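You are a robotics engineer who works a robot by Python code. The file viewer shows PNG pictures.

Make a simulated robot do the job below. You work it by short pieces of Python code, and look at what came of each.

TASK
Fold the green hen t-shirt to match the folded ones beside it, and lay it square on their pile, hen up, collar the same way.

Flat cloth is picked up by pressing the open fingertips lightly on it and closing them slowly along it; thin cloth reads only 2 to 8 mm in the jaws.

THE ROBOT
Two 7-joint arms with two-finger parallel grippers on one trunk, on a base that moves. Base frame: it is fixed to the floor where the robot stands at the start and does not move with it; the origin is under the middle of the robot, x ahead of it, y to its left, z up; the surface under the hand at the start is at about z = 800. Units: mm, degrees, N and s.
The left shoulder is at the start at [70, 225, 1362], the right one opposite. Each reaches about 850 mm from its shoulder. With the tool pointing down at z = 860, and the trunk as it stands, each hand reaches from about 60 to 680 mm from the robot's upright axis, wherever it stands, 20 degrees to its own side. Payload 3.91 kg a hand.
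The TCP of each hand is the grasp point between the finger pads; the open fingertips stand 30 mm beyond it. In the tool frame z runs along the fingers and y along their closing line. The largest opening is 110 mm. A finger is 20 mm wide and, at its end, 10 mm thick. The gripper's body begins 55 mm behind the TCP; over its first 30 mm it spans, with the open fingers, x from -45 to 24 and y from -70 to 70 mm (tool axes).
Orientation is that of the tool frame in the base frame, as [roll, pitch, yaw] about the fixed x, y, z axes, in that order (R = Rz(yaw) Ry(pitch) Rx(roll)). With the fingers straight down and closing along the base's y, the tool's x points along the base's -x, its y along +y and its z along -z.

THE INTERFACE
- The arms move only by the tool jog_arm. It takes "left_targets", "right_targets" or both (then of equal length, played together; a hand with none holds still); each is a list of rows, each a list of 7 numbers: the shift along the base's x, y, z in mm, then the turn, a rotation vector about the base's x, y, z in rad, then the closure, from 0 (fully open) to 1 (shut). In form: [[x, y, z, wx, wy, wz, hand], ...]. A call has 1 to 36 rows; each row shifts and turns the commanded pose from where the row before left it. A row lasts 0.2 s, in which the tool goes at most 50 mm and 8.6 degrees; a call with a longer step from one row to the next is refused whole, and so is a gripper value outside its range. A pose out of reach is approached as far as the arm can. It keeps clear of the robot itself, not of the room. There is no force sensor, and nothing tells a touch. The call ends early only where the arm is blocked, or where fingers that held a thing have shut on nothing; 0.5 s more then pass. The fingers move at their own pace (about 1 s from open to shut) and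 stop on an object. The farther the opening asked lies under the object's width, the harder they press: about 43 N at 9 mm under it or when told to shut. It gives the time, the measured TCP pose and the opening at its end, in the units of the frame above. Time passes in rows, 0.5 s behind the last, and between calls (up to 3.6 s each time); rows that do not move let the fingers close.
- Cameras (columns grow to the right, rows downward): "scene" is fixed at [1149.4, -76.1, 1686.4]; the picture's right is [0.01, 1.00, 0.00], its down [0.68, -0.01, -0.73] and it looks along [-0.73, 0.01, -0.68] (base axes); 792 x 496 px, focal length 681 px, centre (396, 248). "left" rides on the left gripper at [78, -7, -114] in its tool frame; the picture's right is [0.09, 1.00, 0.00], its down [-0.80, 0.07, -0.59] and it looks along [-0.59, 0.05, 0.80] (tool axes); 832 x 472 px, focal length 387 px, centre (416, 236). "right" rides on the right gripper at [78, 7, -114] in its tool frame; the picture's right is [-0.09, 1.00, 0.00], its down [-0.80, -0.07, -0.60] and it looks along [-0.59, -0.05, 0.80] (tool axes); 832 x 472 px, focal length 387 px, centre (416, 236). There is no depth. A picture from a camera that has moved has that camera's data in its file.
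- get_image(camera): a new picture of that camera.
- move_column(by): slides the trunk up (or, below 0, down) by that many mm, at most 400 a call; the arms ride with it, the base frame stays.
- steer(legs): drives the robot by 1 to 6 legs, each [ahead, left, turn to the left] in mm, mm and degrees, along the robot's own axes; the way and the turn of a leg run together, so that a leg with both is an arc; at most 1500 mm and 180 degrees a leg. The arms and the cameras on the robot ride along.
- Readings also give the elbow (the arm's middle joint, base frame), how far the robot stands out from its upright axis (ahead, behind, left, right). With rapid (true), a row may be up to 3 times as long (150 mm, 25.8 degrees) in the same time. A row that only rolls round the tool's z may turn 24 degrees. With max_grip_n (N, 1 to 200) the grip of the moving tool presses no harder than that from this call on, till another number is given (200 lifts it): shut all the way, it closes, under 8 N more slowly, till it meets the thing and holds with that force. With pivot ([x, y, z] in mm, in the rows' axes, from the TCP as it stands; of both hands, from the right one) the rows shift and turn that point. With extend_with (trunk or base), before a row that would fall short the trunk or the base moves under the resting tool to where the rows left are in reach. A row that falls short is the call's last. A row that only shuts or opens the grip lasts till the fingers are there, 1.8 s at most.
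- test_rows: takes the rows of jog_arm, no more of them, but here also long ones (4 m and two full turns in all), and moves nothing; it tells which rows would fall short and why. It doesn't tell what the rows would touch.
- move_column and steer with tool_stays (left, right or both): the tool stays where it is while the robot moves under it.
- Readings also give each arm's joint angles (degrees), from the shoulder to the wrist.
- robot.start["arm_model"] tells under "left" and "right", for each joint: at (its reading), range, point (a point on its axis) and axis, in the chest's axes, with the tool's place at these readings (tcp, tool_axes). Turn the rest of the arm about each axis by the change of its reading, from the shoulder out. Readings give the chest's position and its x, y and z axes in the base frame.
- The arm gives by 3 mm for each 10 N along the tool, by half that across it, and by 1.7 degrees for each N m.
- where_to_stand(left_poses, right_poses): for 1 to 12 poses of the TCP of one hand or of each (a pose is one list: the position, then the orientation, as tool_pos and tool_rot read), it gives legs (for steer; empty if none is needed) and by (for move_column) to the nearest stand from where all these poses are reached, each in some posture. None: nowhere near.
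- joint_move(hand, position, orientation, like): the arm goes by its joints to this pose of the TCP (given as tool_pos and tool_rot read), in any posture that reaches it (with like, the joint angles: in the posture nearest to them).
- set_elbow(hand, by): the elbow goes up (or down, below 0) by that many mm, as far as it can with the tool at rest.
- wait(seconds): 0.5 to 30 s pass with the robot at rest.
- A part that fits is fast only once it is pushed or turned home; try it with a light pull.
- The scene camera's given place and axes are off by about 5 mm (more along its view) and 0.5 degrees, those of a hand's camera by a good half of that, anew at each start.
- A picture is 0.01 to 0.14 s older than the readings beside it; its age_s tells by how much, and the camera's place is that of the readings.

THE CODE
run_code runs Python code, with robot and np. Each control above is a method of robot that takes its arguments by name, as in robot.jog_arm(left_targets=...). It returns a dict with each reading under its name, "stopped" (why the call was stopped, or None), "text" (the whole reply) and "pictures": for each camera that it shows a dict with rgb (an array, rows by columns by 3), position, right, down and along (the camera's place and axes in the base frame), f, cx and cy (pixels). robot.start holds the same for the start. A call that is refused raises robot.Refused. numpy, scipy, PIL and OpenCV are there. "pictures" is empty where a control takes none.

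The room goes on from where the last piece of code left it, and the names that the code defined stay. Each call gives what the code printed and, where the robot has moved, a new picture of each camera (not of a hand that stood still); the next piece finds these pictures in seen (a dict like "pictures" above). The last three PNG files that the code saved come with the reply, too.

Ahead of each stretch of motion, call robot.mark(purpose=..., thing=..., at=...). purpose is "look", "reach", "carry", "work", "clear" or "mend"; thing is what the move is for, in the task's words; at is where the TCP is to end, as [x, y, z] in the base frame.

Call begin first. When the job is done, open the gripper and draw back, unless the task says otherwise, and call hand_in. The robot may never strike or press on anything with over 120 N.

Request:
begin()

```text
The code runs in /workdir/runs/start0.
t: 0.0
left_tool_pos: [563.3, 91.7, 1011.3]
left_tool_rot: [-180.0, -0.1, -179.9]
left_grip_width: 109.9
left_joint angles: [27.8, -11.7, -3.3, 79.0, -27.1, -109.6, 34.1]
left_elbow: [224.0, 163.0, 1111.0]
right_tool_pos: [373.6, -240.8, 1132.3]
right_tool_rot: [-180.0, -0.2, 179.9]
right_grip_width: 109.9
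right_joint angles: [-37.6, 129.2, 36.6, 130.8, -64.0, 17.3, 159.2]
right_elbow: [204.1, -450.0, 1510.0]
trunk travel left (down, up): [-857.0, 83.0]
robot x, y, heading: [-0.6, -0.6, -0.1]
stands out: [620.0, 260.0, 290.0, 530.0]
chest position: [5.2, -1.6, 1361.5]
chest axes: [[1.0, 0.0, -0.0038], [0.0, 1.0, 0.0012], [0.0038, -0.0012, 1.0]]
at 0 s; pictures: scene, right, left
```

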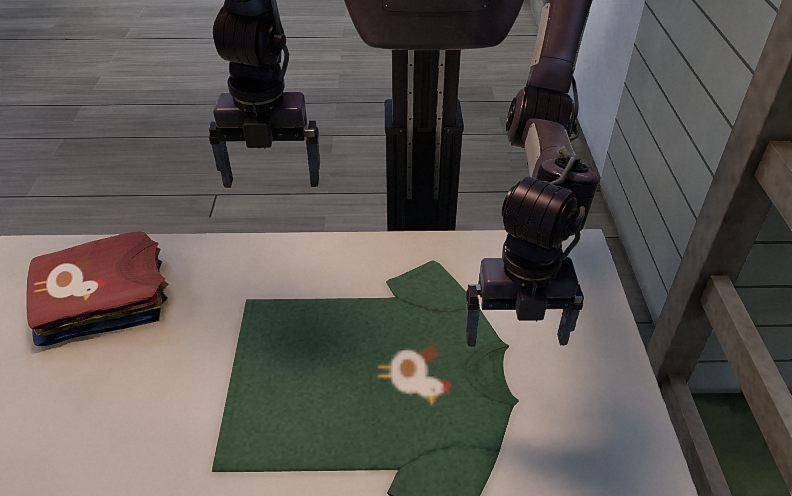

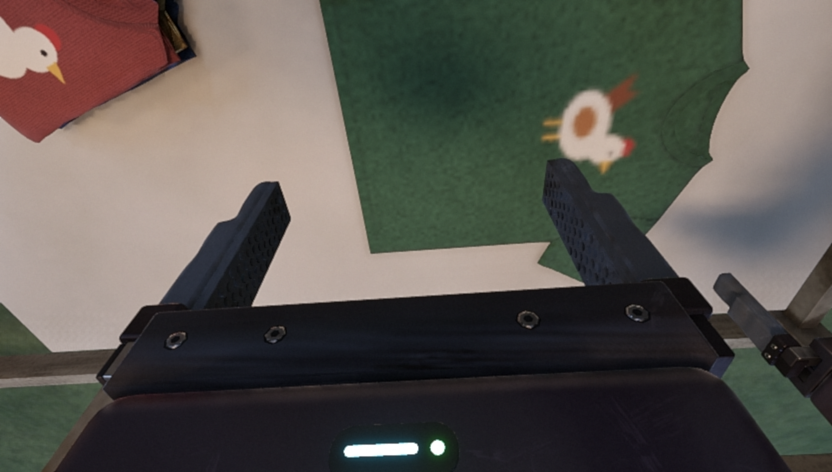

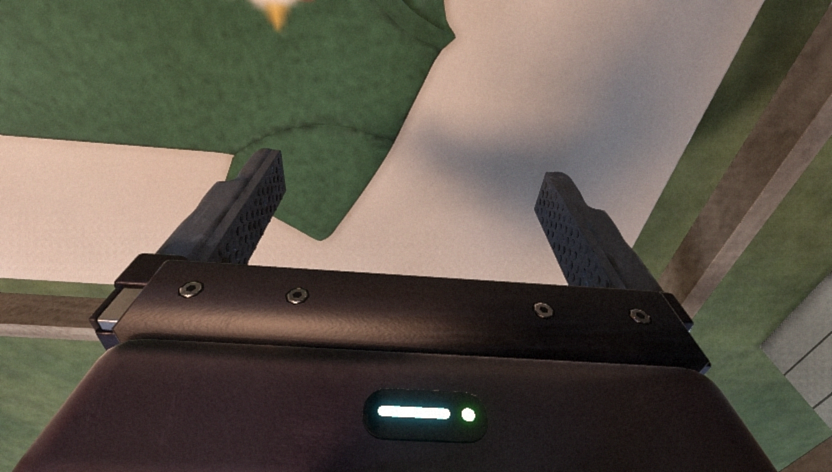

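```python
from PIL import Image
import cv2, json
S=robot.start
print(S.keys())
print(S['arm_model'])
P=S['pictures']
for k,p in P.items():
    print(k,{a:(np.round(b,3).tolist() if a!='rgb' else b.shape) for a,b in p.items()})
def ray(p,u,v):
    d=np.array(p['along'])+np.array(p['right'])*(u-p['cx'])/p['f']+np.array(p['down'])*(v-p['cy'])/p['f']
    return np.array(p['position'],float),d
def bp(p,u,v,z=800):
    o,d=ray(p,u,v); return o+d*(z-o[2])/d[2]
def proj(p,X):
    d=np.array(X,float)-np.array(p['position']); zz=d@np.array(p['along'])
    return np.array([p['cx']+p['f']*(d@np.array(p['right']))/zz,p['cy']+p['f']*(d@np.array(p['down']))/zz])
def crop(p,box,s,name):
    im=Image.fromarray(p['rgb']).crop(box); im=im.resize((im.width*s,im.height*s),Image.BICUBIC); im.save(name)
def ortho(p,z,x0,x1,y0,y1,s=1.5,name=None,grid=50):
    # picture: right = +y, down = +x
    ys=np.arange(y0,y1,1/s); xs=np.arange(x0,x1,1/s)
    Y,X=np.meshgrid(ys,xs)
    D=np.stack([X,Y,np.full_like(X,z)],-1)-np.array(p['position'])
    zz=D@np.array(p['along'])
    U=p['cx']+p['f']*(D@np.array(p['right']))/zz; V=p['cy']+p['f']*(D@np.array(p['down']))/zz
    U[zz<0]=-10
    im=cv2.remap(p['rgb'],U.astype('f4'),V.astype('f4'),cv2.INTER_CUBIC)
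    if grid:
        ov=im.copy()
        for x in range(int(np.ceil(x0/grid)*grid),int(x1),grid):
            cv2.line(ov,(0,int((x-x0)*s)),(im.shape[1],int((x-x0)*s)),(255,255,0),1)
        for y in range(int(np.ceil(y0/grid)*grid),int(y1),grid):
            cv2.line(ov,(int((y-y0)*s),0),(int((y-y0)*s),im.shape[0]),(255,255,0),1)
        im=cv2.addWeighted(im,0.75,ov,0.25,0)
        for x in range(int(np.ceil(x0/grid)*grid),int(x1),grid):
            cv2.putText(im,str(x),(2,int((x-x0)*s)-2),0,0.4,(0,255,255),1)
        for y in range(int(np.ceil(y0/grid)*grid),int(y1),grid):
            cv2.putText(im,str(y),(int((y-y0)*s)+2,12),0,0.4,(0,255,255),1)
    if name: Image.fromarray(im).save(name)
    return im
crop(P['scene'],(10,210,200,370),6,'pile.png')
ortho(P['scene'],800,150,850,-750,350,1.3,'o.png')
ortho(P['right'],800,150,950,-750,350,1.3,'o2.png')
```

```text
dict_keys(['stopped', 'text', 't', 'left_tool_pos', 'left_tool_rot', 'left_grip_width', 'left_joint angles', 'left_elbow', 'right_tool_pos', 'right_tool_rot', 'right_grip_width', 'right_joint angles', 'right_elbow', 'trunk travel left (down, up)', 'robot x, y, heading', 'stands out', 'chest position', 'chest axes', 'pictures', 'arm_model'])
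{'left': {'at': [27.76, -11.71, -3.27, 78.99, -27.05, -109.6, 34.15], 'range': [[-66.0, 170.0], [-23.0, 147.0], [-147.0, 147.0], [2.0, 144.0], [-84.0, 84.0], [-115.0, 115.0], [-172.0, 172.0]], 'point': [[64.8, 156.6, 0.3], [64.8, 226.6, 0.2], [106.1, 208.3, -77.6], [220.1, 164.3, -249.6], [495.9, 134.0, -181.5], [554.3, 94.4, -155.9], [554.6, 94.3, -210.9]], 'axis': [[0.0, -1.0, 0.0012], [0.8831, 0.0006, 0.4692], [-0.4594, 0.204, 0.8645], [-0.1454, -0.9774, 0.1534], [-0.2836, 0.1897, 0.94], [-0.5606, -0.8281, -0.002], [-0.0062, 0.0017, 1.0]], 'slides': [False, False, False, False, False, False, False], 'tcp': [555.5, 94.1, -345.9], 'tool_axes': [[-1.0, -0.0009, -0.0062], [-0.0009, 1.0, -0.0017], [0.0062, -0.0017, -1.0]]}, 'right': {'at': [-37.56, 129.19, 36.65, 130.8, -63.96, 17.32, 159.2], 'range': [[-66.0, 170.0], [-23.0, 147.0], [-147.0, 147.0], [2.0, 144.0], [-84.0, 84.0], [-115.0, 115.0], [-172.0, 172.0]], 'point': [[64.8, -153.4, 0.6], [64.8, -223.4, 0.7], [99.3, -293.1, 46.0], [198.1, -448.2, 149.3], [342.7, -229.4, 35.9], [363.9, -237.6, -35.6], [364.2, -237.7, -90.6]], 'axis': [[0.0, -1.0, 0.0012], [-0.795, 0.0007, 0.6065], [0.3833, -0.7744, 0.5033], [-0.0974, 0.508, 0.8558], [0.8903, -0.3399, 0.3031], [0.3569, 0.9341, -0.0009], [0.0049, -0.0029, -1.0]], 'slides': [False, False, False, False, False, False, False], 'tcp': [364.8, -238.1, -225.5], 'tool_axes': [[-1.0, 0.002, -0.0049], [0.002, 1.0, -0.0029], [0.0049, -0.0029, -1.0]]}}
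scene {'position': [1149.4, -76.1, 1686.4], 'right': [0.01, 1.0, 0.0], 'down': [0.679, -0.006, -0.734], 'along': [-0.734, 0.007, -0.679], 'f': 681.4, 'cx': 396.0, 'cy': 248.0, 'age_s': 0.014, 'rgb': (496, 792, 3)}
right {'position': [295.6, -233.5, 1246.9], 'right': [0.089, 0.996, 0.0], 'down': [0.802, -0.072, 0.592], 'along': [0.59, -0.053, -0.806], 'f': 387.4, 'cx': 416.0, 'cy': 236.0, 'age_s': 0.039, 'rgb': (472, 832, 3)}
left {'position': [485.5, 84.7, 1125.3], 'right': [-0.09, 0.996, 0.002], 'down': [0.802, 0.071, 0.594], 'along': [0.591, 0.054, -0.805], 'f': 387.4, 'cx': 416.0, 'cy': 236.0, 'age_s': 0.024, 'rgb': (472, 832, 3)}
at 0 s; pictures: pile.png, o.png, o2.png
```

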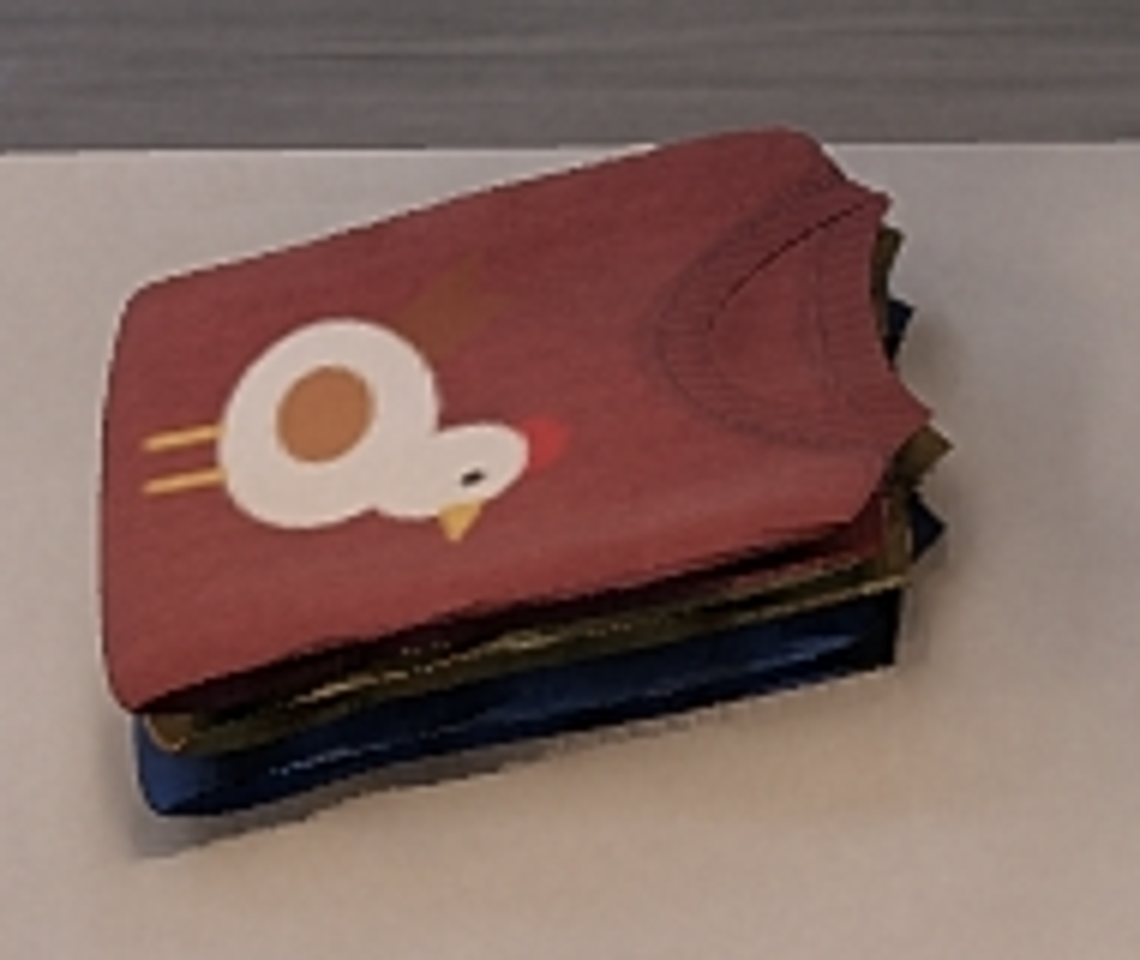

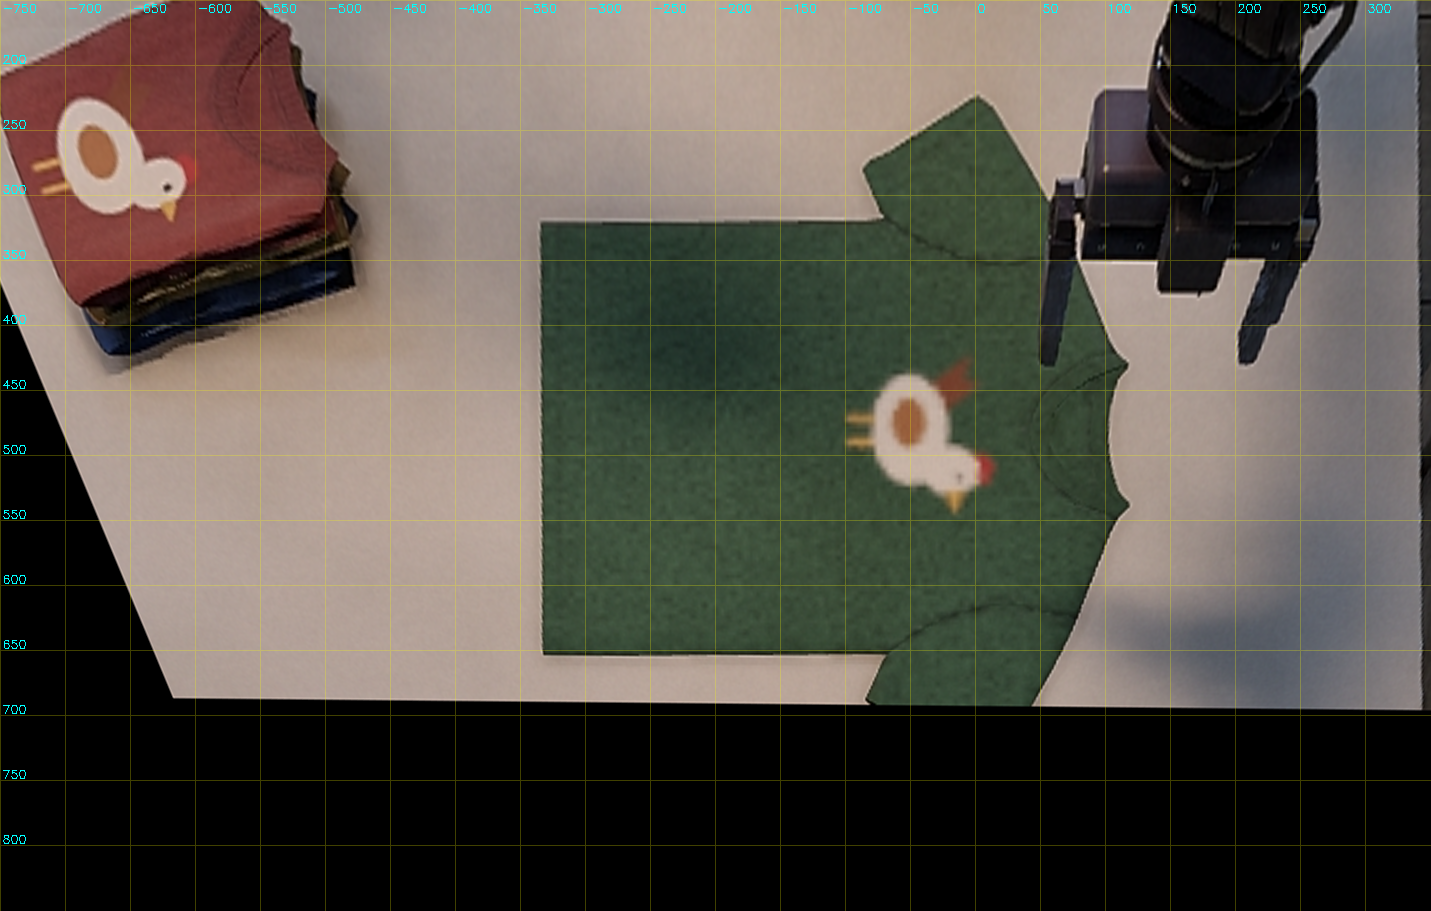

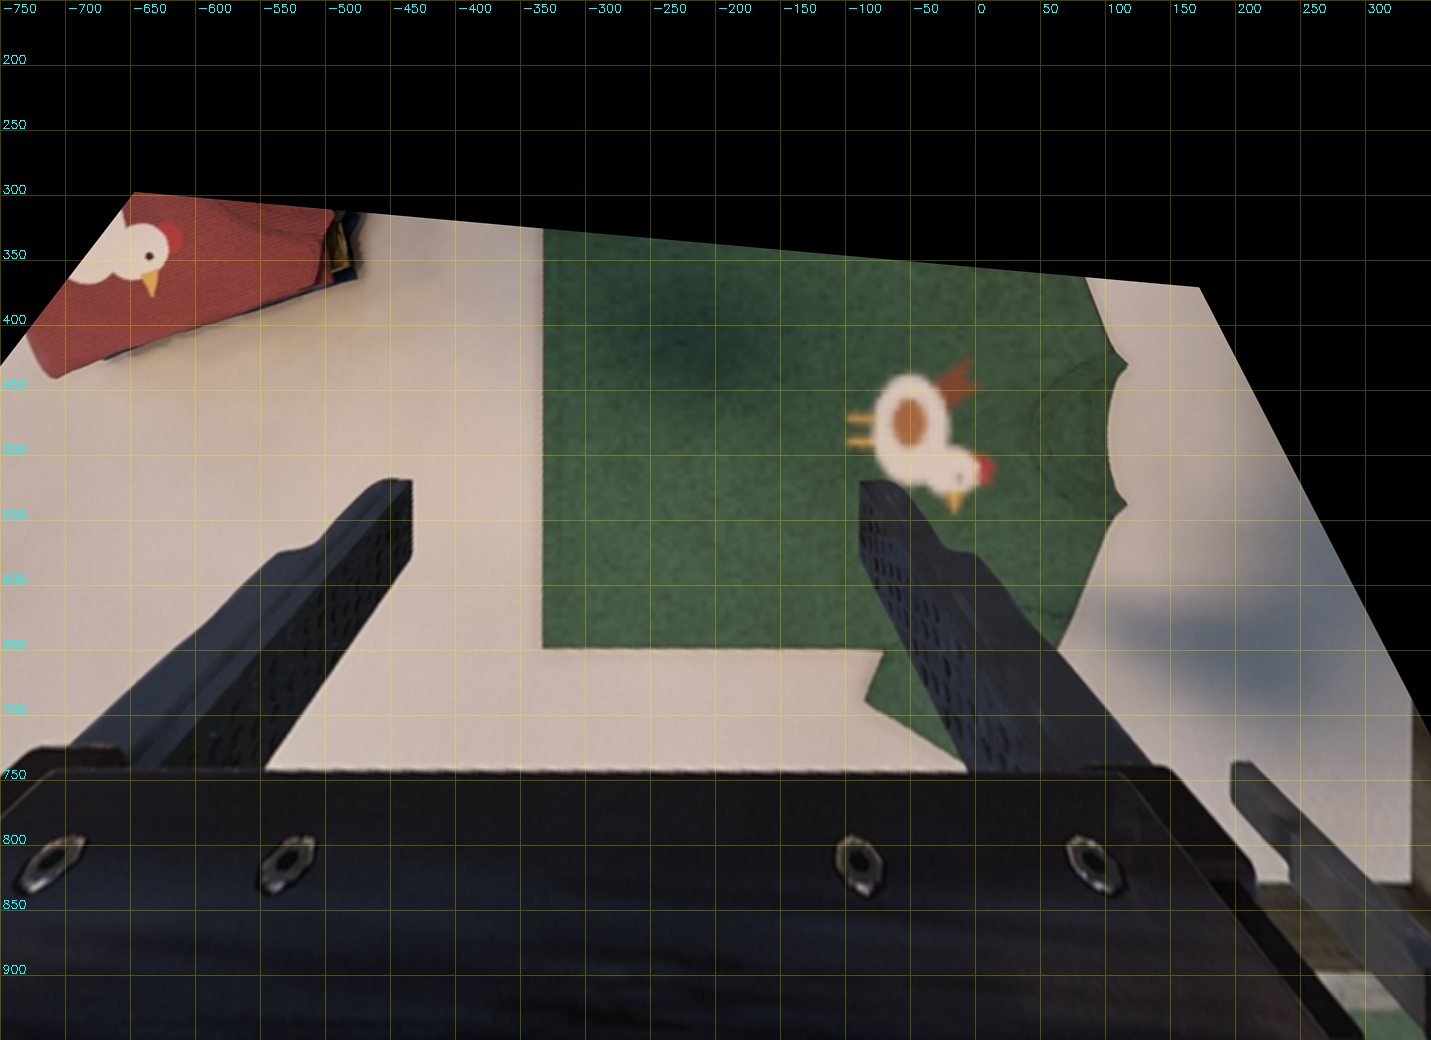

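```python
crop(P['right'],(0,0,220,160),5,'pile2.png')
ortho(P['left'],800,450,950,-400,400,1.5,'o2.png')
def tri(obs):
    A=np.zeros((3,3));b=np.zeros(3)
    for p,u,v in obs:
        o,d=ray(p,u,v); d=d/np.linalg.norm(d); M=np.eye(3)-np.outer(d,d); A+=M;b+=M@o
    X=np.linalg.solve(A,b)
    return X,[np.round(proj(p,X)-[u,v],1) for p,u,v in obs]
sc=P['scene'];rc=P['right']
print('eye',tri([(sc,10+472/6-.5,210+478/6-.5),(rc,44,53)]))
print('beak',tri([(sc,10+456/6-.5,210+543/6-.5),(rc,65,84)]))
print('shirt corner',tri([(sc,213,471),(rc,371,253)]))
print('collar',tri([(sc,518,401),(rc,712,159),(P['left'],456,38)]))
ortho(P['scene'],850,150,500,-780,-400,3,'o.png')
```

```text
eye (array([ 341.50622085, -591.36736496,  848.94584306]), [array([0.1, 0.1]), array([-0.4,  0. ])])
beak (array([ 369.48874697, -585.99450747,  852.22318646]), [array([-0.,  0.]), array([-0.1,  0. ])])
shirt corner (array([ 650.75222859, -332.06571591,  796.45308575]), [array([-0.5, -0.1]), array([ 0.4, -0.1])])
collar (array([537.55739736, 119.22829633, 796.90414041]), [array([0.4, 0. ]), array([ 0.8, -0.9]), array([-1.9,  1.3])])
at 0 s; pictures: pile2.png, o2.png, o.png
```

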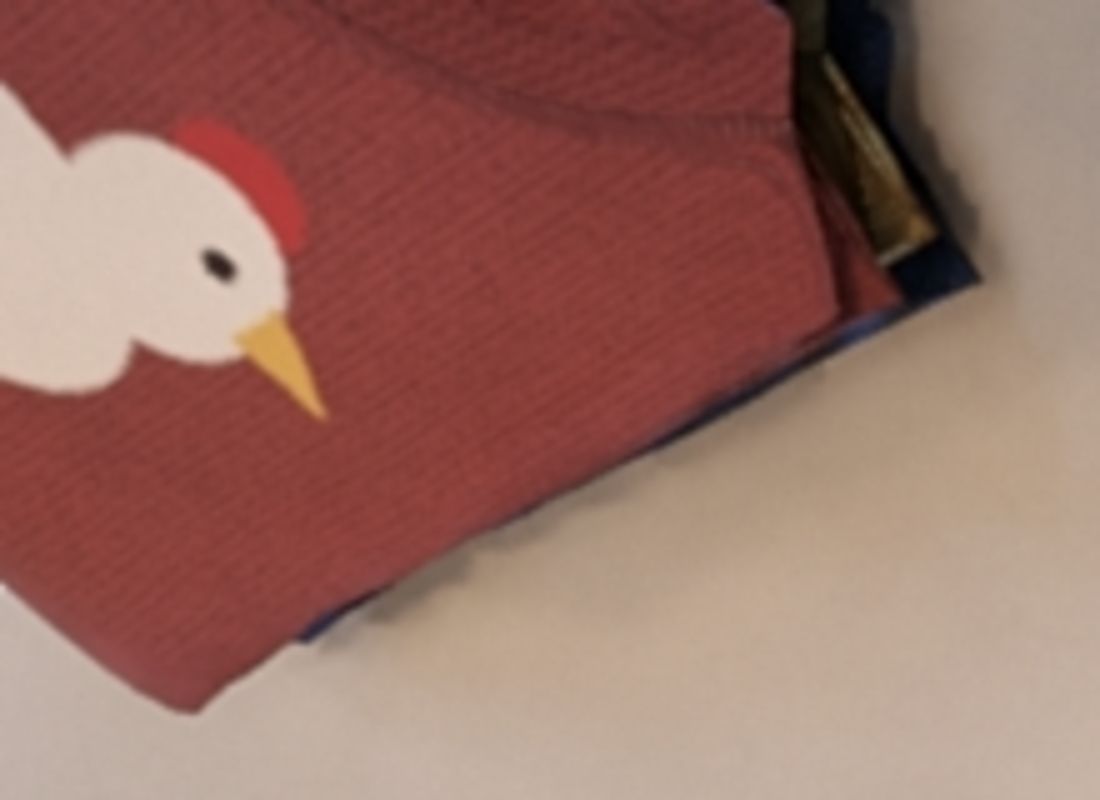

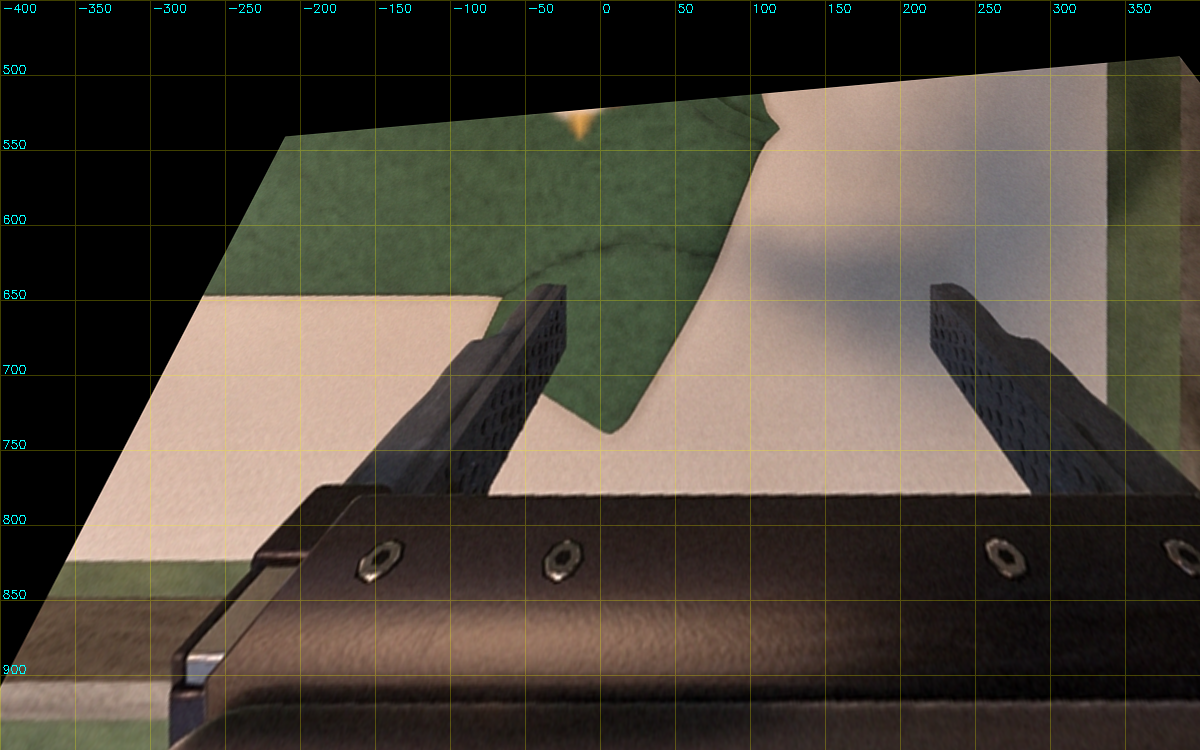

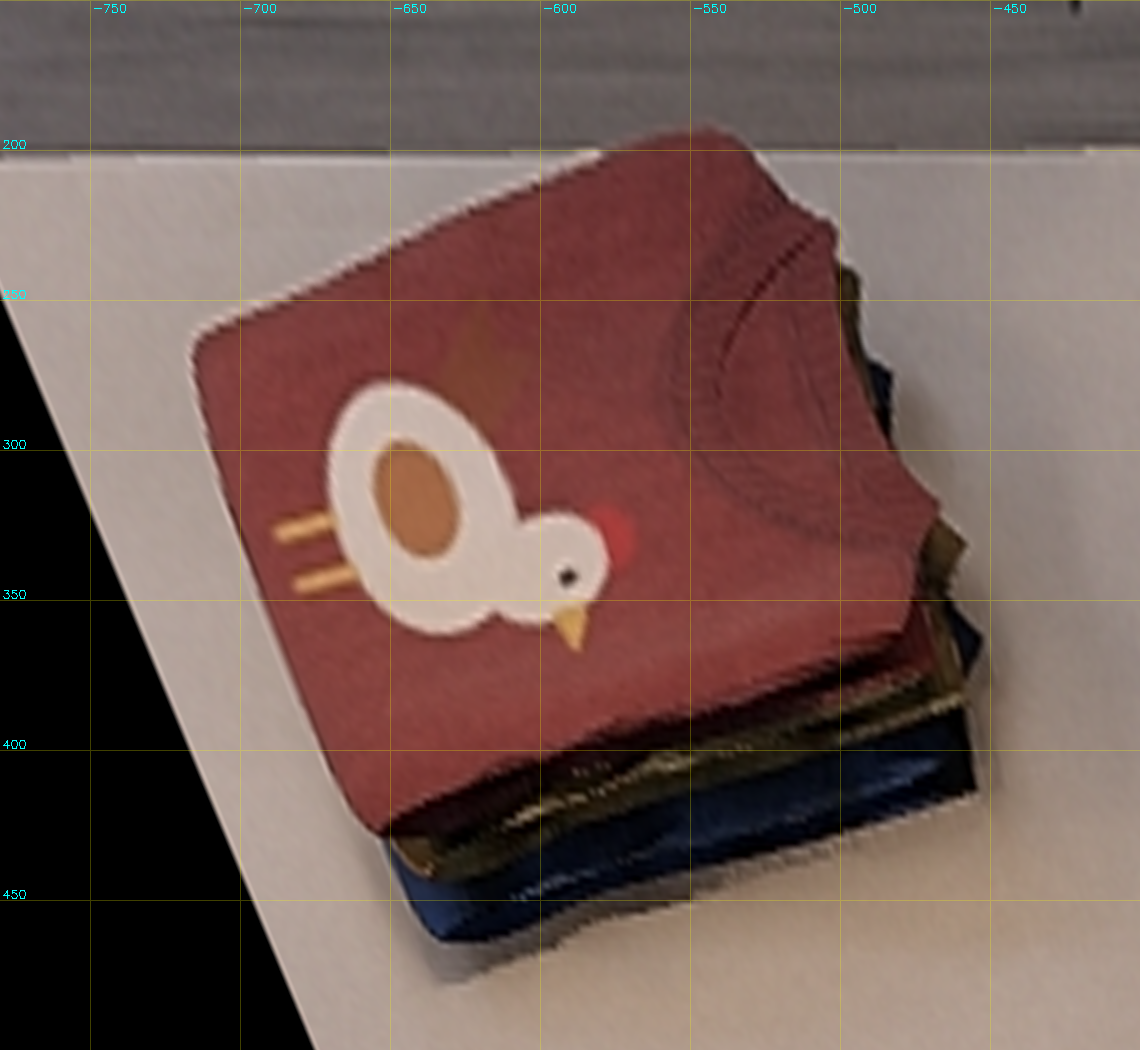

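```python
from scipy.spatial.transform import Rotation as Rot
for nm,(u,v,z) in {'wall floor1':(598,185,0),'wall floor2':(645,335,0),'table corner':(601,230,800),'table edge':(700,490,800),'hem near':(246.5,299,800),'hem far':(213,471,800),'pit near':(394,297,800),'pit far':(398,469,800),'sleeve tip':(434,260.5,800),'collar n':(508,346,800),'collar f':(518,401,800)}.items():
    print(nm,bp(sc,u,v,z).round(1))
# post: vertical line; back-project at several heights
for z in (600,800,1000,1200): print(z,bp(sc,650,360,z).round(),bp(sc,785,5,z).round())
R0=Rot.from_matrix(np.diag([-1.,1,-1]))
def ori(yaw=0,tilt=0,axis=(0,1,0)):
    return Rot.from_rotvec(np.radians(tilt)*np.array(axis,float))*Rot.from_euler('z',yaw,degrees=True)*R0
def rpy(R): return R.as_euler('xyz',degrees=True)
def pose_of(r,h): return np.array(r[h+'_tool_pos'],float),Rot.from_euler('xyz',r[h+'_tool_rot'],degrees=True)
cur={h:pose_of(S,h) for h in('left','right')}
def clo(w): return float(np.clip(1-w/110,0,1))
def to_rows(start,poses):
    p,R=start; rows=[]
    for q,Q,c in poses:
        rows.append([*(np.array(q)-p),*(Q*R.inv()).as_rotvec(),c]); p,R=np.array(q,float),Q
    return [[float(a) for a in r] for r in rows]
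def tipTCP(tip,R): return np.array(tip,float)-30*R.apply([0,0,1])
def test(L,Rr):
    r=robot.test_rows(left_targets=to_rows(cur['left'],L),right_targets=to_rows(cur['right'],Rr)); print(r['text'])
def both(x,z,tilt,yl=72,yr=-318):
    a,b=ori(-90,tilt),ori(90,tilt)
    return (tipTCP([x,yl,z],a),a,1),(tipTCP([x,yr,z],b),b,1)
seq=[both(394,830,0),both(394,800,0),both(480,980,0),both(320,810,-30),both(320,880,-10),both(500,880,0),both(500,800,0),both(340,960,0),both(490,810,30),both(520,870,30)]
print(ori(-90,-30).apply([0,0,1]),ori(-90).apply([1,0,0]))
test([s[0] for s in seq],[s[1] for s in seq])
crop(P['left'],(150,0,500,260),3,'c.png')
```

```text
wall floor1 [-1043.6   763.4     0. ]
wall floor2 [-257.1  735.1    0. ]
table corner [141.8 338.  800. ]
table edge [687.9 349.2 800. ]
hem near [ 320.9 -333.3  800. ]
hem far [ 652.8 -330.4  800. ]
pit near [318.6 -71.7 800. ]
pit far [652.2 -68.5 800. ]
sleeve tip [225.6   4.1 800. ]
collar n [431.5 116.5 800. ]
collar f [539.6 117.8 800. ]
600 [308. 439. 600.] [-1381.  1436.   600.]
800 [463. 344. 800.] [-915. 1158.  800.]
1000 [ 618.  249. 1000.] [-450.  879. 1000.]
1200 [ 773.  154. 1200.] [  16.  601. 1200.]
[ 0.5        0.        -0.8660254] [-2.22044605e-16  1.00000000e+00  0.00000000e+00]
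left hand would fall short: row 9, 10 (row 9: the arm would meet the robot's body; short by 65.0 mm and 9.0 degrees; another posture of the arm reaches the last pose; with extend_with the robot looks for a place from which the rows are in reach)
right hand would fall short: row 1, 2, 3, 4, 5, 6, 7, 8, 9, 10 (row 1: joint 1, 2 at its end (1 is at the shoulder); short by 59.0 mm and 18.0 degrees; another posture of the arm reaches the last pose; with extend_with the robot looks for a place from which the rows are in reach)
at 0 s; pictures: scene, c.png
```

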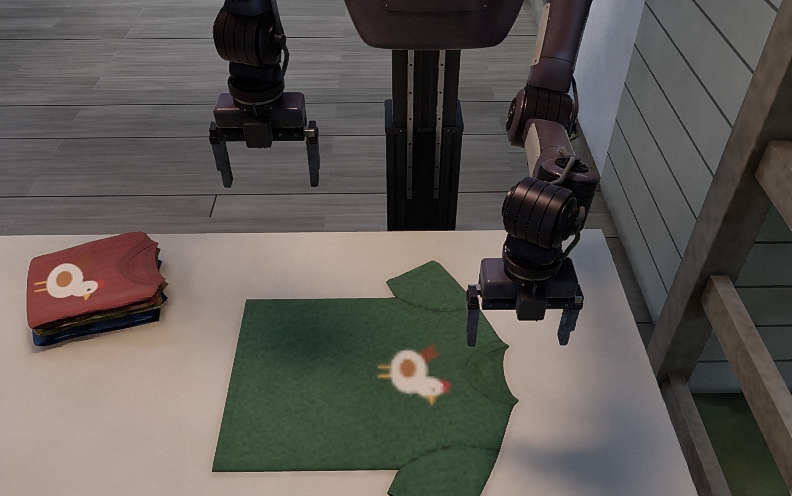

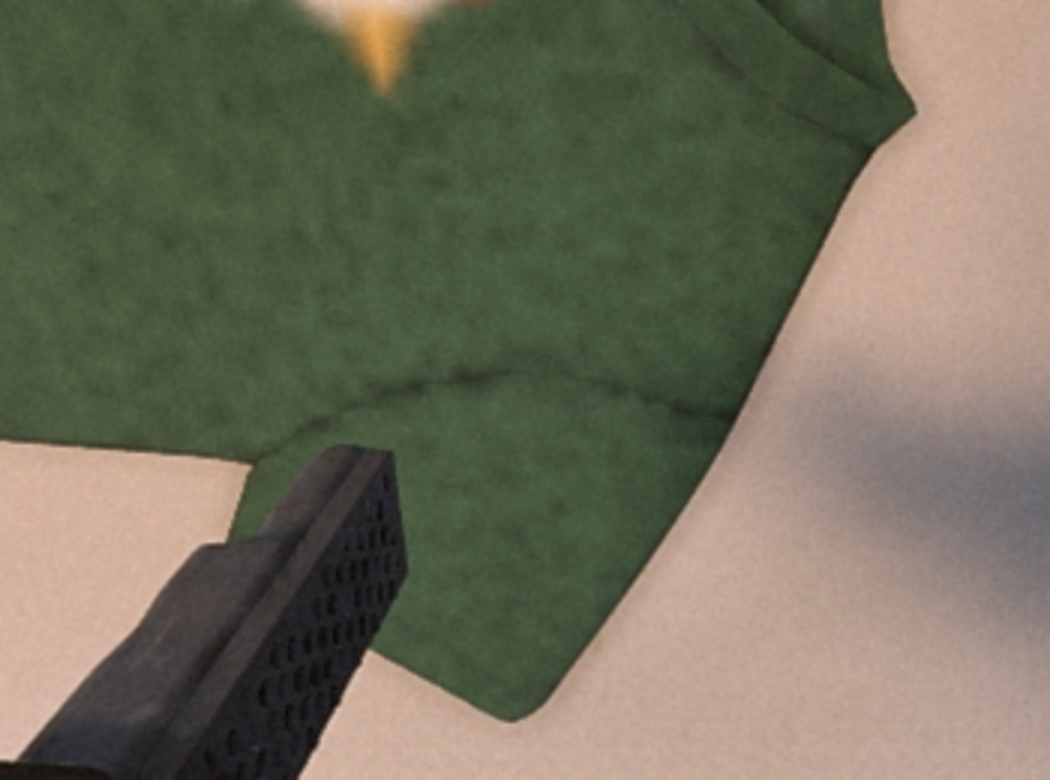

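```python
from scipy.optimize import least_squares
AM=S['arm_model']
def fk(h,q,chest=(5.2,-1.6,1361.5),head=0):
    m=AM[h]; R=np.eye(3); t=np.zeros(3); pts=[]
    for i in range(7):
        a=np.array(m['axis'][i]);a/=np.linalg.norm(a); p=np.array(m['point'][i])
        pts.append(R@p+t)
        Ri=Rot.from_rotvec(a*np.radians(q[i]-m['at'][i])).as_matrix()
        t=R@(p-Ri@p)+t; R=R@Ri
    C=Rot.from_euler('z',head,degrees=True).as_matrix()
    return C@(R@np.array(m['tcp'])+t)+chest, Rot.from_matrix(C@R@np.array(m['tool_axes']).T), np.array(pts)@C.T+chest
def ik(h,p,R,q0,chest=(5.2,-1.6,1361.5),head=0,w=0.02):
    rg=np.array(AM[h]['range']); mid=rg.mean(1); half=(rg[:,1]-rg[:,0])/2
    def f(q):
        a,b,_=fk(h,q,chest,head)
        return np.r_[a-p,(b*R.inv()).as_rotvec()*300,w*(q-q0)*0.3,1.5*((q-mid)/half)**4]
    s=least_squares(f,np.clip(q0,rg[:,0]+1,rg[:,1]-1),bounds=(rg[:,0],rg[:,1]))
    a,b,pts=fk(h,s.x,chest,head)
    return s.x,np.linalg.norm(a-p),np.degrees((b*R.inv()).magnitude()),pts
np.set_printoptions(suppress=True,linewidth=160)
for ch in [(5,0,1361),(5,0,1260),(5,-120,1260)]:
  print('chest',ch)
  for i,h in enumerate(('left','right')):
    q=np.array([20,30,0,80,0,-90,-50 if h=='left' else 50.])
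    for s in seq:
        q,e,ea,pts=ik(h,s[i][0],s[i][1],q,ch)
        print(h,s[i][0].round(),q.round(),round(e,1),round(ea,1),pts[3].round())
```

```text
chest (5, 0, 1361)
left [394.  72. 860.] [ -4.   2. -25.  96.  -3. -91. -62.] 0.0 0.0 [  68.  227. 1061.]
left [394.  72. 830.] [ -3.   2. -24.  90.  -9. -87. -57.] 0.0 0.0 [  72.  228. 1061.]
left [ 480.   72. 1010.] [  16.   -2.  -24.   97.   11. -113.  -76.] 0.0 0.0 [ 169.  205. 1078.]
left [305.  72. 836.] [-10.  27. -65. 106.  49. -55. -68.] 0.0 0.0 [  31.  347. 1089.]
left [315.  72. 910.] [ -8.  23. -51. 118.  37. -89. -72.] 0.0 0.0 [  44.  327. 1079.]
left [500.  72. 910.] [ 15.  -4. -24.  81.  21. -97. -86.] 0.0 0.0 [ 166.  196. 1078.]
left [500.  72. 830.] [ 16.  -4. -18.  67. -14. -84. -58.] 0.0 0.0 [ 170.  201. 1079.]
left [340.  72. 990.] [  -7.    7.  -32.  122.    6. -112.  -63.] 0.0 0.0 [  51.  252. 1062.]
left [505.  72. 836.] [ 47. -13.  -3.  15.  -3. -93. -74.] 0.1 0.0 [ 298.  159. 1178.]
left [535.  72. 896.] [  51.  -12.    1.   20.  -17. -101.  -61.] 0.0 0.0 [ 310.  164. 1191.]
right [ 394. -318.  860.] [ -4.  -3.  27.  96. -47. -92. -70.] 0.0 0.0 [  69. -215. 1061.]
right [ 394. -318.  830.] [ -5.   2.  22.  90. -48. -85. -64.] 0.0 0.0 [  65. -241. 1062.]
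right [ 480. -318. 1010.] [  12.    2.   13.  101.   -2. -114. -102.] 0.0 0.0 [ 152. -239. 1073.]
right [ 305. -318.  836.] [-43.   6.  17. 113. -24. -39. -74.] 0.0 0.0 [-117. -261. 1129.]
right [ 315. -318.  910.] [-16.  71. -18. 120. -57. -36.  18.] 0.0 0.0 [  59. -505. 1258.]
right [ 500. -318.  910.] [ 70.  49. -96.  76. -67.  -8.  26.] 0.0 0.0 [ 267. -438. 1289.]
right [ 500. -318.  830.] [ 61.  42. -96.  63. -58.  -8.  20.] 0.0 0.0 [ 276. -410. 1246.]
right [ 340. -318.  990.] [  82.   78. -105.  122.  -72.  -13.   42.] 0.0 0.0 [ 151. -512. 1345.]
right [ 505. -318.  836.] [  68.    9. -147.   21.  -67.   53.   21.] 21.0 3.9 [ 339. -260. 1234.]
right [ 535. -318.  896.] [  75.    9. -147.   23.  -74.   55.   16.] 23.8 4.5 [ 353. -262. 1269.]
chest (5, 0, 1260)
left [394.  72. 860.] [  -0.    3.  -29.  109.    9. -108.  -70.] 0.0 0.0 [ 86. 235. 960.]
left [394.  72. 830.] [  -1.    4.  -30.  106.   13. -103.  -73.] 0.0 0.0 [ 81. 238. 960.]
left [ 480.   72. 1010.] [  17.   -6.  -20.  104.    0. -115.  -69.] 40.1 7.9 [177. 186. 982.]
left [305.  72. 836.] [ 33.  45. -97. 127.   7. -82.  -2.] 0.0 0.0 [ 193.  425. 1071.]
left [315.  72. 910.] [  -5.   22.  -45.  132.   15. -106.  -55.] 0.0 0.0 [ 58. 325. 976.]
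left [500.  72. 910.] [  19.   -3.  -24.   93.   14. -112.  -79.] 0.0 0.0 [187. 203. 984.]
left [500.  72. 830.] [  16.   -4.  -24.   84.   18. -100.  -83.] 0.0 0.0 [168. 199. 977.]
left [340.  72. 990.] [  -9.    5.  -29.  133.    0. -115.  -60.] 37.4 8.1 [ 42. 243. 961.]
left [505.  72. 836.] [  36.  -13.   -6.   49.    0. -115.  -75.] 10.5 0.4 [ 258.  155. 1037.]
left [535.  72. 896.] [  66.   -9.   25.    2.  -70. -115.  -10.] 1.0 0.0 [ 350.  188. 1159.]
right [ 394. -318.  860.] [  -6.   -1.   15.  114.    3. -108. -108.] 0.0 0.0 [  57. -225.  960.]
right [ 394. -318.  830.] [  -8.    1.   13.  110.   10. -103. -112.] 0.0 0.0 [  50. -231.  961.]
right [ 480. -318. 1010.] [  14.    3.   13.  109.    0. -115. -103.] 42.0 8.6 [ 162. -245.  975.]
right [ 305. -318.  836.] [-44.   2.  28. 130. -46. -49. -59.] 0.0 0.0 [-123. -245. 1031.]
right [ 315. -318.  910.] [-32.  87.  10. 134. -68. -23.  38.] 0.0 0.0 [  79. -523. 1239.]
right [ 500. -318.  910.] [-64. 140.  30.  94. -47.  18.  49.] 0.0 0.0 [ 288. -410. 1351.]
right [ 500. -318.  830.] [-66. 147.  15.  94. -26.  16.  57.] 26.6 2.2 [ 310. -382. 1348.]
right [ 340. -318.  990.] [-23. 121.   8. 132. -58.  10.  54.] 0.0 0.0 [ 149. -478. 1399.]
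right [ 505. -318.  836.] [-66. 147.  20.  87. -45.  40.  48.] 81.4 11.8 [ 310. -381. 1349.]
right [ 535. -318.  896.] [-66. 147.  27.  81. -57.  43.  41.] 69.2 11.6 [ 311. -379. 1350.]
chest (5, -120, 1260)
left [394.  72. 860.] [  -8.    4.  -10.  116.   10. -108.  -89.] 0.0 0.0 [ 50. 126. 961.]
left [394.  72. 830.] [  -9.    5.  -11.  112.   14. -103.  -92.] 0.0 0.0 [ 45. 128. 961.]
left [ 480.   72. 1010.] [  12.   -1.   -5.  111.    0. -115.  -85.] 43.3 8.9 [154. 100. 972.]
left [305.  72. 836.] [-24.  58. -41. 134.  19. -61. -40.] 0.0 0.0 [  15.  355. 1100.]
left [315.  72. 910.] [ -22.   25.  -23.  139.   36. -102.  -93.] 0.0 0.0 [-14. 228. 998.]
left [500.  72. 910.] [  15.    3.  -10.   99.   13. -114.  -93.] 0.0 0.0 [166. 117. 976.]
left [500.  72. 830.] [  11.    1.   -9.   90.   13. -101.  -95.] 0.0 0.0 [146. 109. 969.]
left [340.  72. 990.] [ -18.    2.   -7.  141.    0. -115.  -83.] 34.7 7.3 [ -5. 116. 969.]
left [505.  72. 836.] [  34.   -3.   -1.   52.   -0. -115.  -87.] 27.0 1.4 [ 255.   90. 1024.]
left [535.  72. 896.] [  66.   -9.  -23.    2.   70. -115. -152.] 19.9 0.2 [ 348.   52. 1159.]
right [ 394. -318.  860.] [  -8.    2.   -6.  116.    4. -107.  -88.] 0.0 0.0 [  46. -353.  961.]
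right [ 394. -318.  830.] [  -9.    4.   -9.  112.   13. -103.  -93.] 0.0 0.0 [  43. -363.  962.]
right [ 480. -318. 1010.] [  12.   -1.   -3.  112.    0. -115.  -86.] 43.1 8.9 [ 153. -338.  972.]
right [ 305. -318.  836.] [-24.  62. -40. 134.  14. -60. -33.] 0.0 0.0 [  23. -602. 1115.]
right [ 315. -318.  910.] [ -23.   24.  -21.  139.   37. -102.  -95.] 0.0 0.0 [ -22. -459.  999.]
right [ 500. -318.  910.] [  15.    3.   -8.   99.   13. -114.  -94.] 0.0 0.0 [ 165. -356.  976.]
right [ 500. -318.  830.] [  11.    1.   -7.   91.   13. -101.  -96.] 0.0 0.0 [ 146. -347.  970.]
right [ 340. -318.  990.] [ -19.    2.   -5.  141.    0. -115.  -85.] 34.4 7.2 [  -6. -351.  970.]
right [ 505. -318.  836.] [  34.   -2.   -1.   52.    0. -115.  -88.] 26.9 1.4 [ 255. -331. 1024.]
right [ 535. -318.  896.] [  66.   -8.  -23.    2.   70. -115. -153.] 20.0 0.2 [ 348. -293. 1159.]
at 0 s; pictures: none, as the robot has not moved
```

```python
def ik2(h,p,R,j2,q0,chest,head=0):
    rg=np.array(AM[h]['range'])
    def f(q):
        a,b,_=fk(h,q,chest,head)
        return np.r_[a-p,(b*R.inv()).as_rotvec()*300,(q[1]-j2)*2]
    s=least_squares(f,np.clip(q0,rg[:,0]+1,rg[:,1]-1),bounds=(rg[:,0],rg[:,1]),max_nfev=40)
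    return s.x,np.linalg.norm(s.fun)
# analytic-ish swivel scan
def swivel(h,p,R,chest,head=0,els=range(-20,121,20)):
    out=[]; sg=1 if h=='left' else -1
    C=Rot.from_euler('z',head,degrees=True)
    sh=C.apply(AM[h]['point'][1])+chest; w=p-190*R.apply([0,0,1]); ax=(w-sh)/np.linalg.norm(w-sh)
    dn=np.array([0,0,-1.]);dn-=ax*(dn@ax);dn/=np.linalg.norm(dn); ou=np.cross(ax,dn)*sg
    rg=np.array(AM[h]['range'])
    q=np.array([10,5,-20*sg,90,0,-100,-80.])
    for a in els:
        def f(q):
            P_,b,pts=fk(h,q,chest,head); e=pts[3]-sh
            return np.r_[P_-p,(b*R.inv()).as_rotvec()*300,(np.degrees(np.arctan2(e@ou,e@dn))-a)*2]
        s=least_squares(f,q,max_nfev=30); q=s.x
        m=np.minimum(q-rg[:,0],rg[:,1]-q)
        out.append((a,q.round(),round(float(np.linalg.norm(s.fun)),1),round(float(m.min())),int(m.argmin())+1))
    return out
keys=[both(394,800,0),both(480,975,0),both(300,810,-30),both(480,800,0),both(310,970,0),both(475,810,20)]
for ch in [np.array((5,0,1361.))]:
  for i,h in enumerate(('left','right')):
    for s in keys:
        o=swivel(h,s[i][0],s[i][1],ch)
        print(h,s[i][0].round(),[(a,m,j) if e<2 else (a,'x') for a,q,e,m,j in o]); print('     ',o[2][1],o[4][1])
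```

```text
left [394.  72. 830.] [(-20, 9, 2), (0, 25, 2), (20, 9, 5), (40, 5, 5), (60, 8, 5), (80, 15, 5), (100, 23, 5), (120, 20, 3)]
      [ 11.   8. -27.  80. -75. -77.  10.] [ 34.  21. -63.  79. -76. -49.  39.]
left [ 480.   72. 1005.] [(-20, -3, 6), (0, 3, 6), (20, -3, 6), (40, -17, 6), (60, -33, 6), (80, -49, 6), (100, -65, 6), (120, -79, 6)]
      [  26.    7.  -43.   92.   54. -118. -102.] [  55.   17.  -84.   80.  102. -148. -122.]
left [285.  72. 836.] [(-20, 34, 2), (0, 32, 5), (20, 31, 5), (40, 36, 4), (60, 30, 3), (80, 22, 3), (100, 13, 3), (120, 2, 3)]
      [ -2.  32. -77. 107.  53. -58. -61.] [  39.   36. -117.  110.   23.  -72.   -1.]
left [480.  72. 830.] [(-20, 7, 2), (0, 19, 2), (20, 26, 2), (40, 14, 5), (60, 12, 5), (80, 14, 5), (100, 20, 5), (120, 28, 3)]
      [ 22.   3. -23.  64. -58. -77. -12.] [ 40.  13. -56.  58. -72. -48.  22.]
left [ 310.   72. 1000.] [(-20, -1, 6), (0, 2, 6), (20, -1, 6), (40, -8, 6), (60, -17, 6), (80, -28, 5), (100, -43, 5), (120, -57, 5)]
      [   2.   22.  -51.  126.   38. -116.  -73.] [  44.   30.  -95.  120.   94. -132.  -89.]
left [485.  72. 838.] [(-20, 7, 2), (0, 13, 2), (20, 16, 2), (40, 15, 5), (60, 12, 5), (80, 11, 5), (100, 8, 4), (120, 5, 4)]
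      [ 39.  -7.  -5.  31. -63. -89. -18.] [ 48.  -5. -19.  18. -72. -74.  -6.]
right [ 394. -318.  830.] [(-20, -11, 7), (0, 21, 2), (20, 7, 5), (40, 4, 5), (60, 8, 5), (80, 15, 5), (100, 24, 5), (120, 34, 3)]
      [ -1.  13.  16.  84. -77. -77. -29.] [  6.  39. -17.  84. -76. -49.  -1.]
right [ 480. -318. 1005.] [(-20, -3, 6), (0, 2, 6), (20, -3, 6), (40, -16, 6), (60, -31, 6), (80, -47, 6), (100, -61, 6), (120, -75, 6)]
      [  14.   20.   -9.   97.   51. -118. -132.] [  38.   44.  -56.   85.  101. -146. -153.]
right [ 285. -318.  836.] [(-20, -14, 2), (0, -1, 2), (20, 15, 2), (40, 19, 1), (60, 16, 1), (80, 16, 1), (100, 23, 1), (120, 29, 4)]
      [-42.  -8.  26. 114. -29. -40. -86.] [-50.  27.   6. 115. -12. -33. -57.]
right [ 480. -318.  830.] [(-20, 8, 7), (0, 25, 2), (20, 22, 5), (40, 11, 5), (60, 11, 5), (80, 14, 5), (100, 21, 5), (120, 31, 5)]
      [ 14.  14.  10.  67. -62. -77. -42.] [ 25.  34. -26.  63. -73. -48.  -8.]
right [ 310. -318. 1000.] [(-20, -1, 2), (0, 3, 6), (20, 1, 6), (40, -5, 6), (60, -13, 6), (80, -27, 5), (100, -43, 5), (120, -57, 5)]
      [ -22.   13.    6.  131.   36. -114. -125.] [ -11.   51.  -24.  126.   92. -128. -141.]
right [ 485. -318.  838.] [(-20, 'x'), (0, 15, 6), (20, 17, 5), (40, 8, 5), (60, 4, 5), (80, 2, 5), (100, 1, 5), (120, 1, 5)]
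      [ 34.  12.  14.  37. -67. -95. -41.] [ 44.  18.  -8.  23. -80. -75. -23.]
at 0 s; pictures: none, as the robot has not moved
```

```python
print('far right corner',bp(rc,51,351).round(),bp(rc,2,303).round(), bp(rc,105,349).round())
print('near edge',bp(sc,0,236).round())
crop(rc,(0,250,220,472),4,'c.png')
def PP(p,R): return [*map(float,p),*map(float,rpy(R))]
cd=np.array([np.cos(np.radians(110)),np.sin(np.radians(110)),0]); wd=np.array([np.cos(np.radians(20)),np.sin(np.radians(20)),0])
fe=np.array([343,-680,0.])
for farh in ('left','right'):
    far=[];near=[]
    for s,z,t in ((215,1050,15),(110,950,30),(10,865,30)):
        Rf=ori(20+180,t,wd);Rn=ori(20,t,wd)
        far.append(PP(tipTCP(fe+cd*s+wd*75+[0,0,z],Rf),Rf));near.append(PP(tipTCP(fe+cd*s-wd*75+[0,0,z],Rn),Rn))
    r=robot.where_to_stand(left_poses=far if farh=='left' else near,right_poses=near if farh=='left' else far); print(farh,r['text'])
```

```text
far right corner [ 824. -952.  800.] [ 698. -951.  800.] [ 827. -850.  800.]
near edge [ 148. -840.  800.]
left legs: [[-75.0, -600.0, 0.0], [0.0, 0.0, -15.0]]
by: -200.0
right legs: None
by: None
at 0 s; pictures: scene, c.png
```

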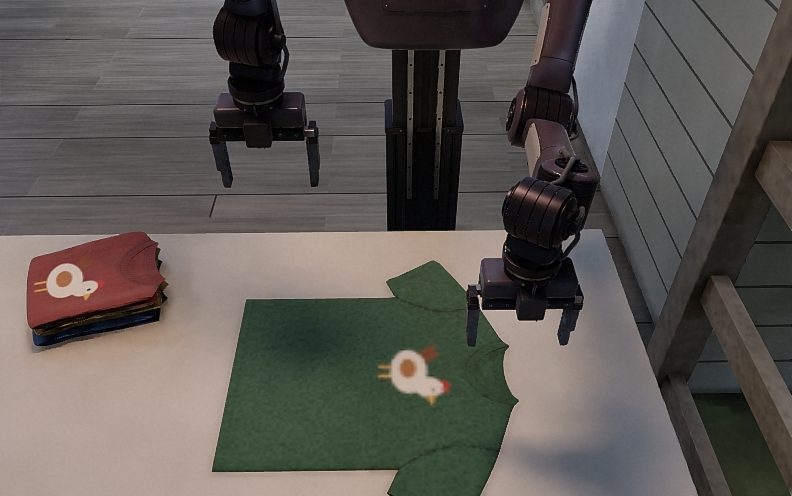

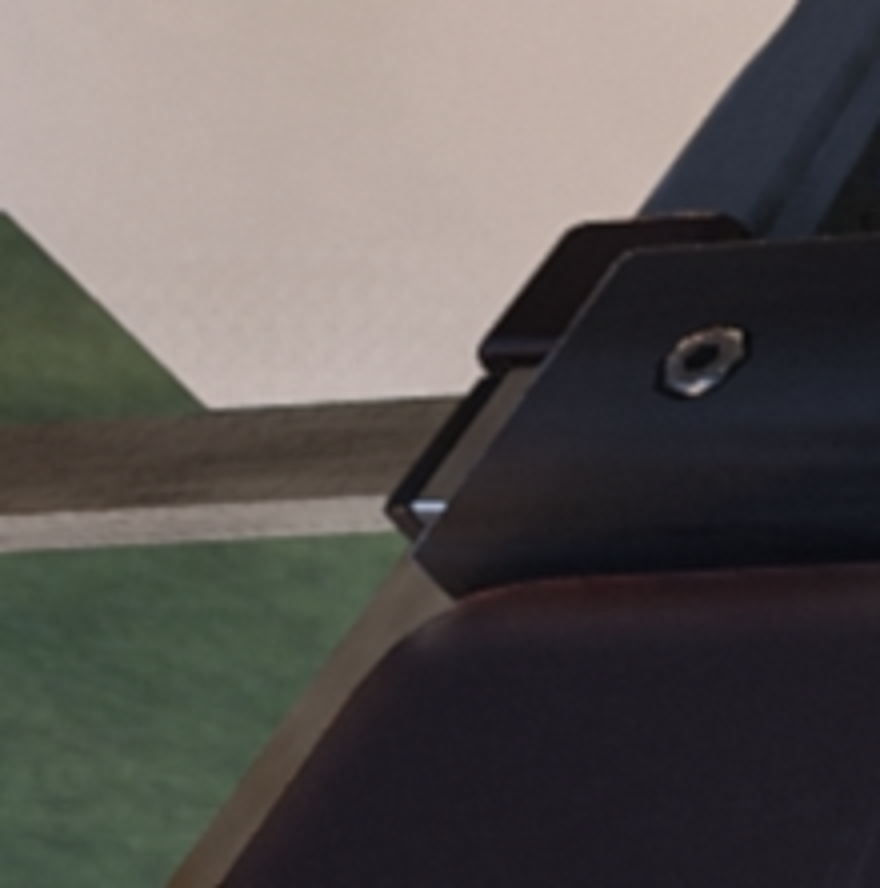

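```python
def upd(r):
    global last
    last=r
    for h in('left','right'):
        if h+'_tool_pos' in r: cur[h]=pose_of(r,h)
def show(r):
    for k in ('stopped','t','left_tool_pos','left_tool_rot','left_grip_width','left_joint angles','right_tool_pos','right_tool_rot','right_grip_width','right_joint angles','chest position'): print(k,r.get(k))
def smooth(n):
    t=np.arange(1,n+1)/n; return 0.5*t+0.5*(3*t*t-2*t**3)
def lerp(a,b,n,ease=True):
    (p,R,c),(q,Q,d)=a,b; rv=(Q*R.inv()).as_rotvec()
    return [(p+(np.array(q)-p)*s,Rot.from_rotvec(rv*s)*R,c+(d-c)*s) for s in (smooth(n) if ease else np.arange(1,n+1)/n)]
robot.mark(purpose='reach',thing='green hen t-shirt',at=[394,-318,830])
r=robot.joint_move(hand='right',position=[394,-318,930],orientation=[float(a) for a in rpy(ori(90))],like=[-4,2,15,105,0,-102,-100]); upd(r); show(r)
W=clo(46)
L=lerp((*cur['left'],0),([394,72,865],ori(-90),W),14)
Rr=lerp((*cur['right'],0),([394,-318,865],ori(90),W),14)
test(L,Rr)
```

```text
stopped None
t 6.2
left_tool_pos [563.5, 91.8, 1011.6]
left_tool_rot [179.9, -0.1, -180.0]
left_grip_width 109.9
left_joint angles [28.0, -11.7, -3.3, 78.7, -27.0, -109.7, 34.2]
right_tool_pos [394.2, -318.3, 929.5]
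right_tool_rot [-180.0, -0.1, -90.1]
right_grip_width 109.9
right_joint angles [-7.4, -3.4, 17.5, 110.8, -4.9, -102.5, -103.0]
chest position [4.7, -1.0, 1361.0]
every row is in reach
at 6 s; pictures: scene, right
```

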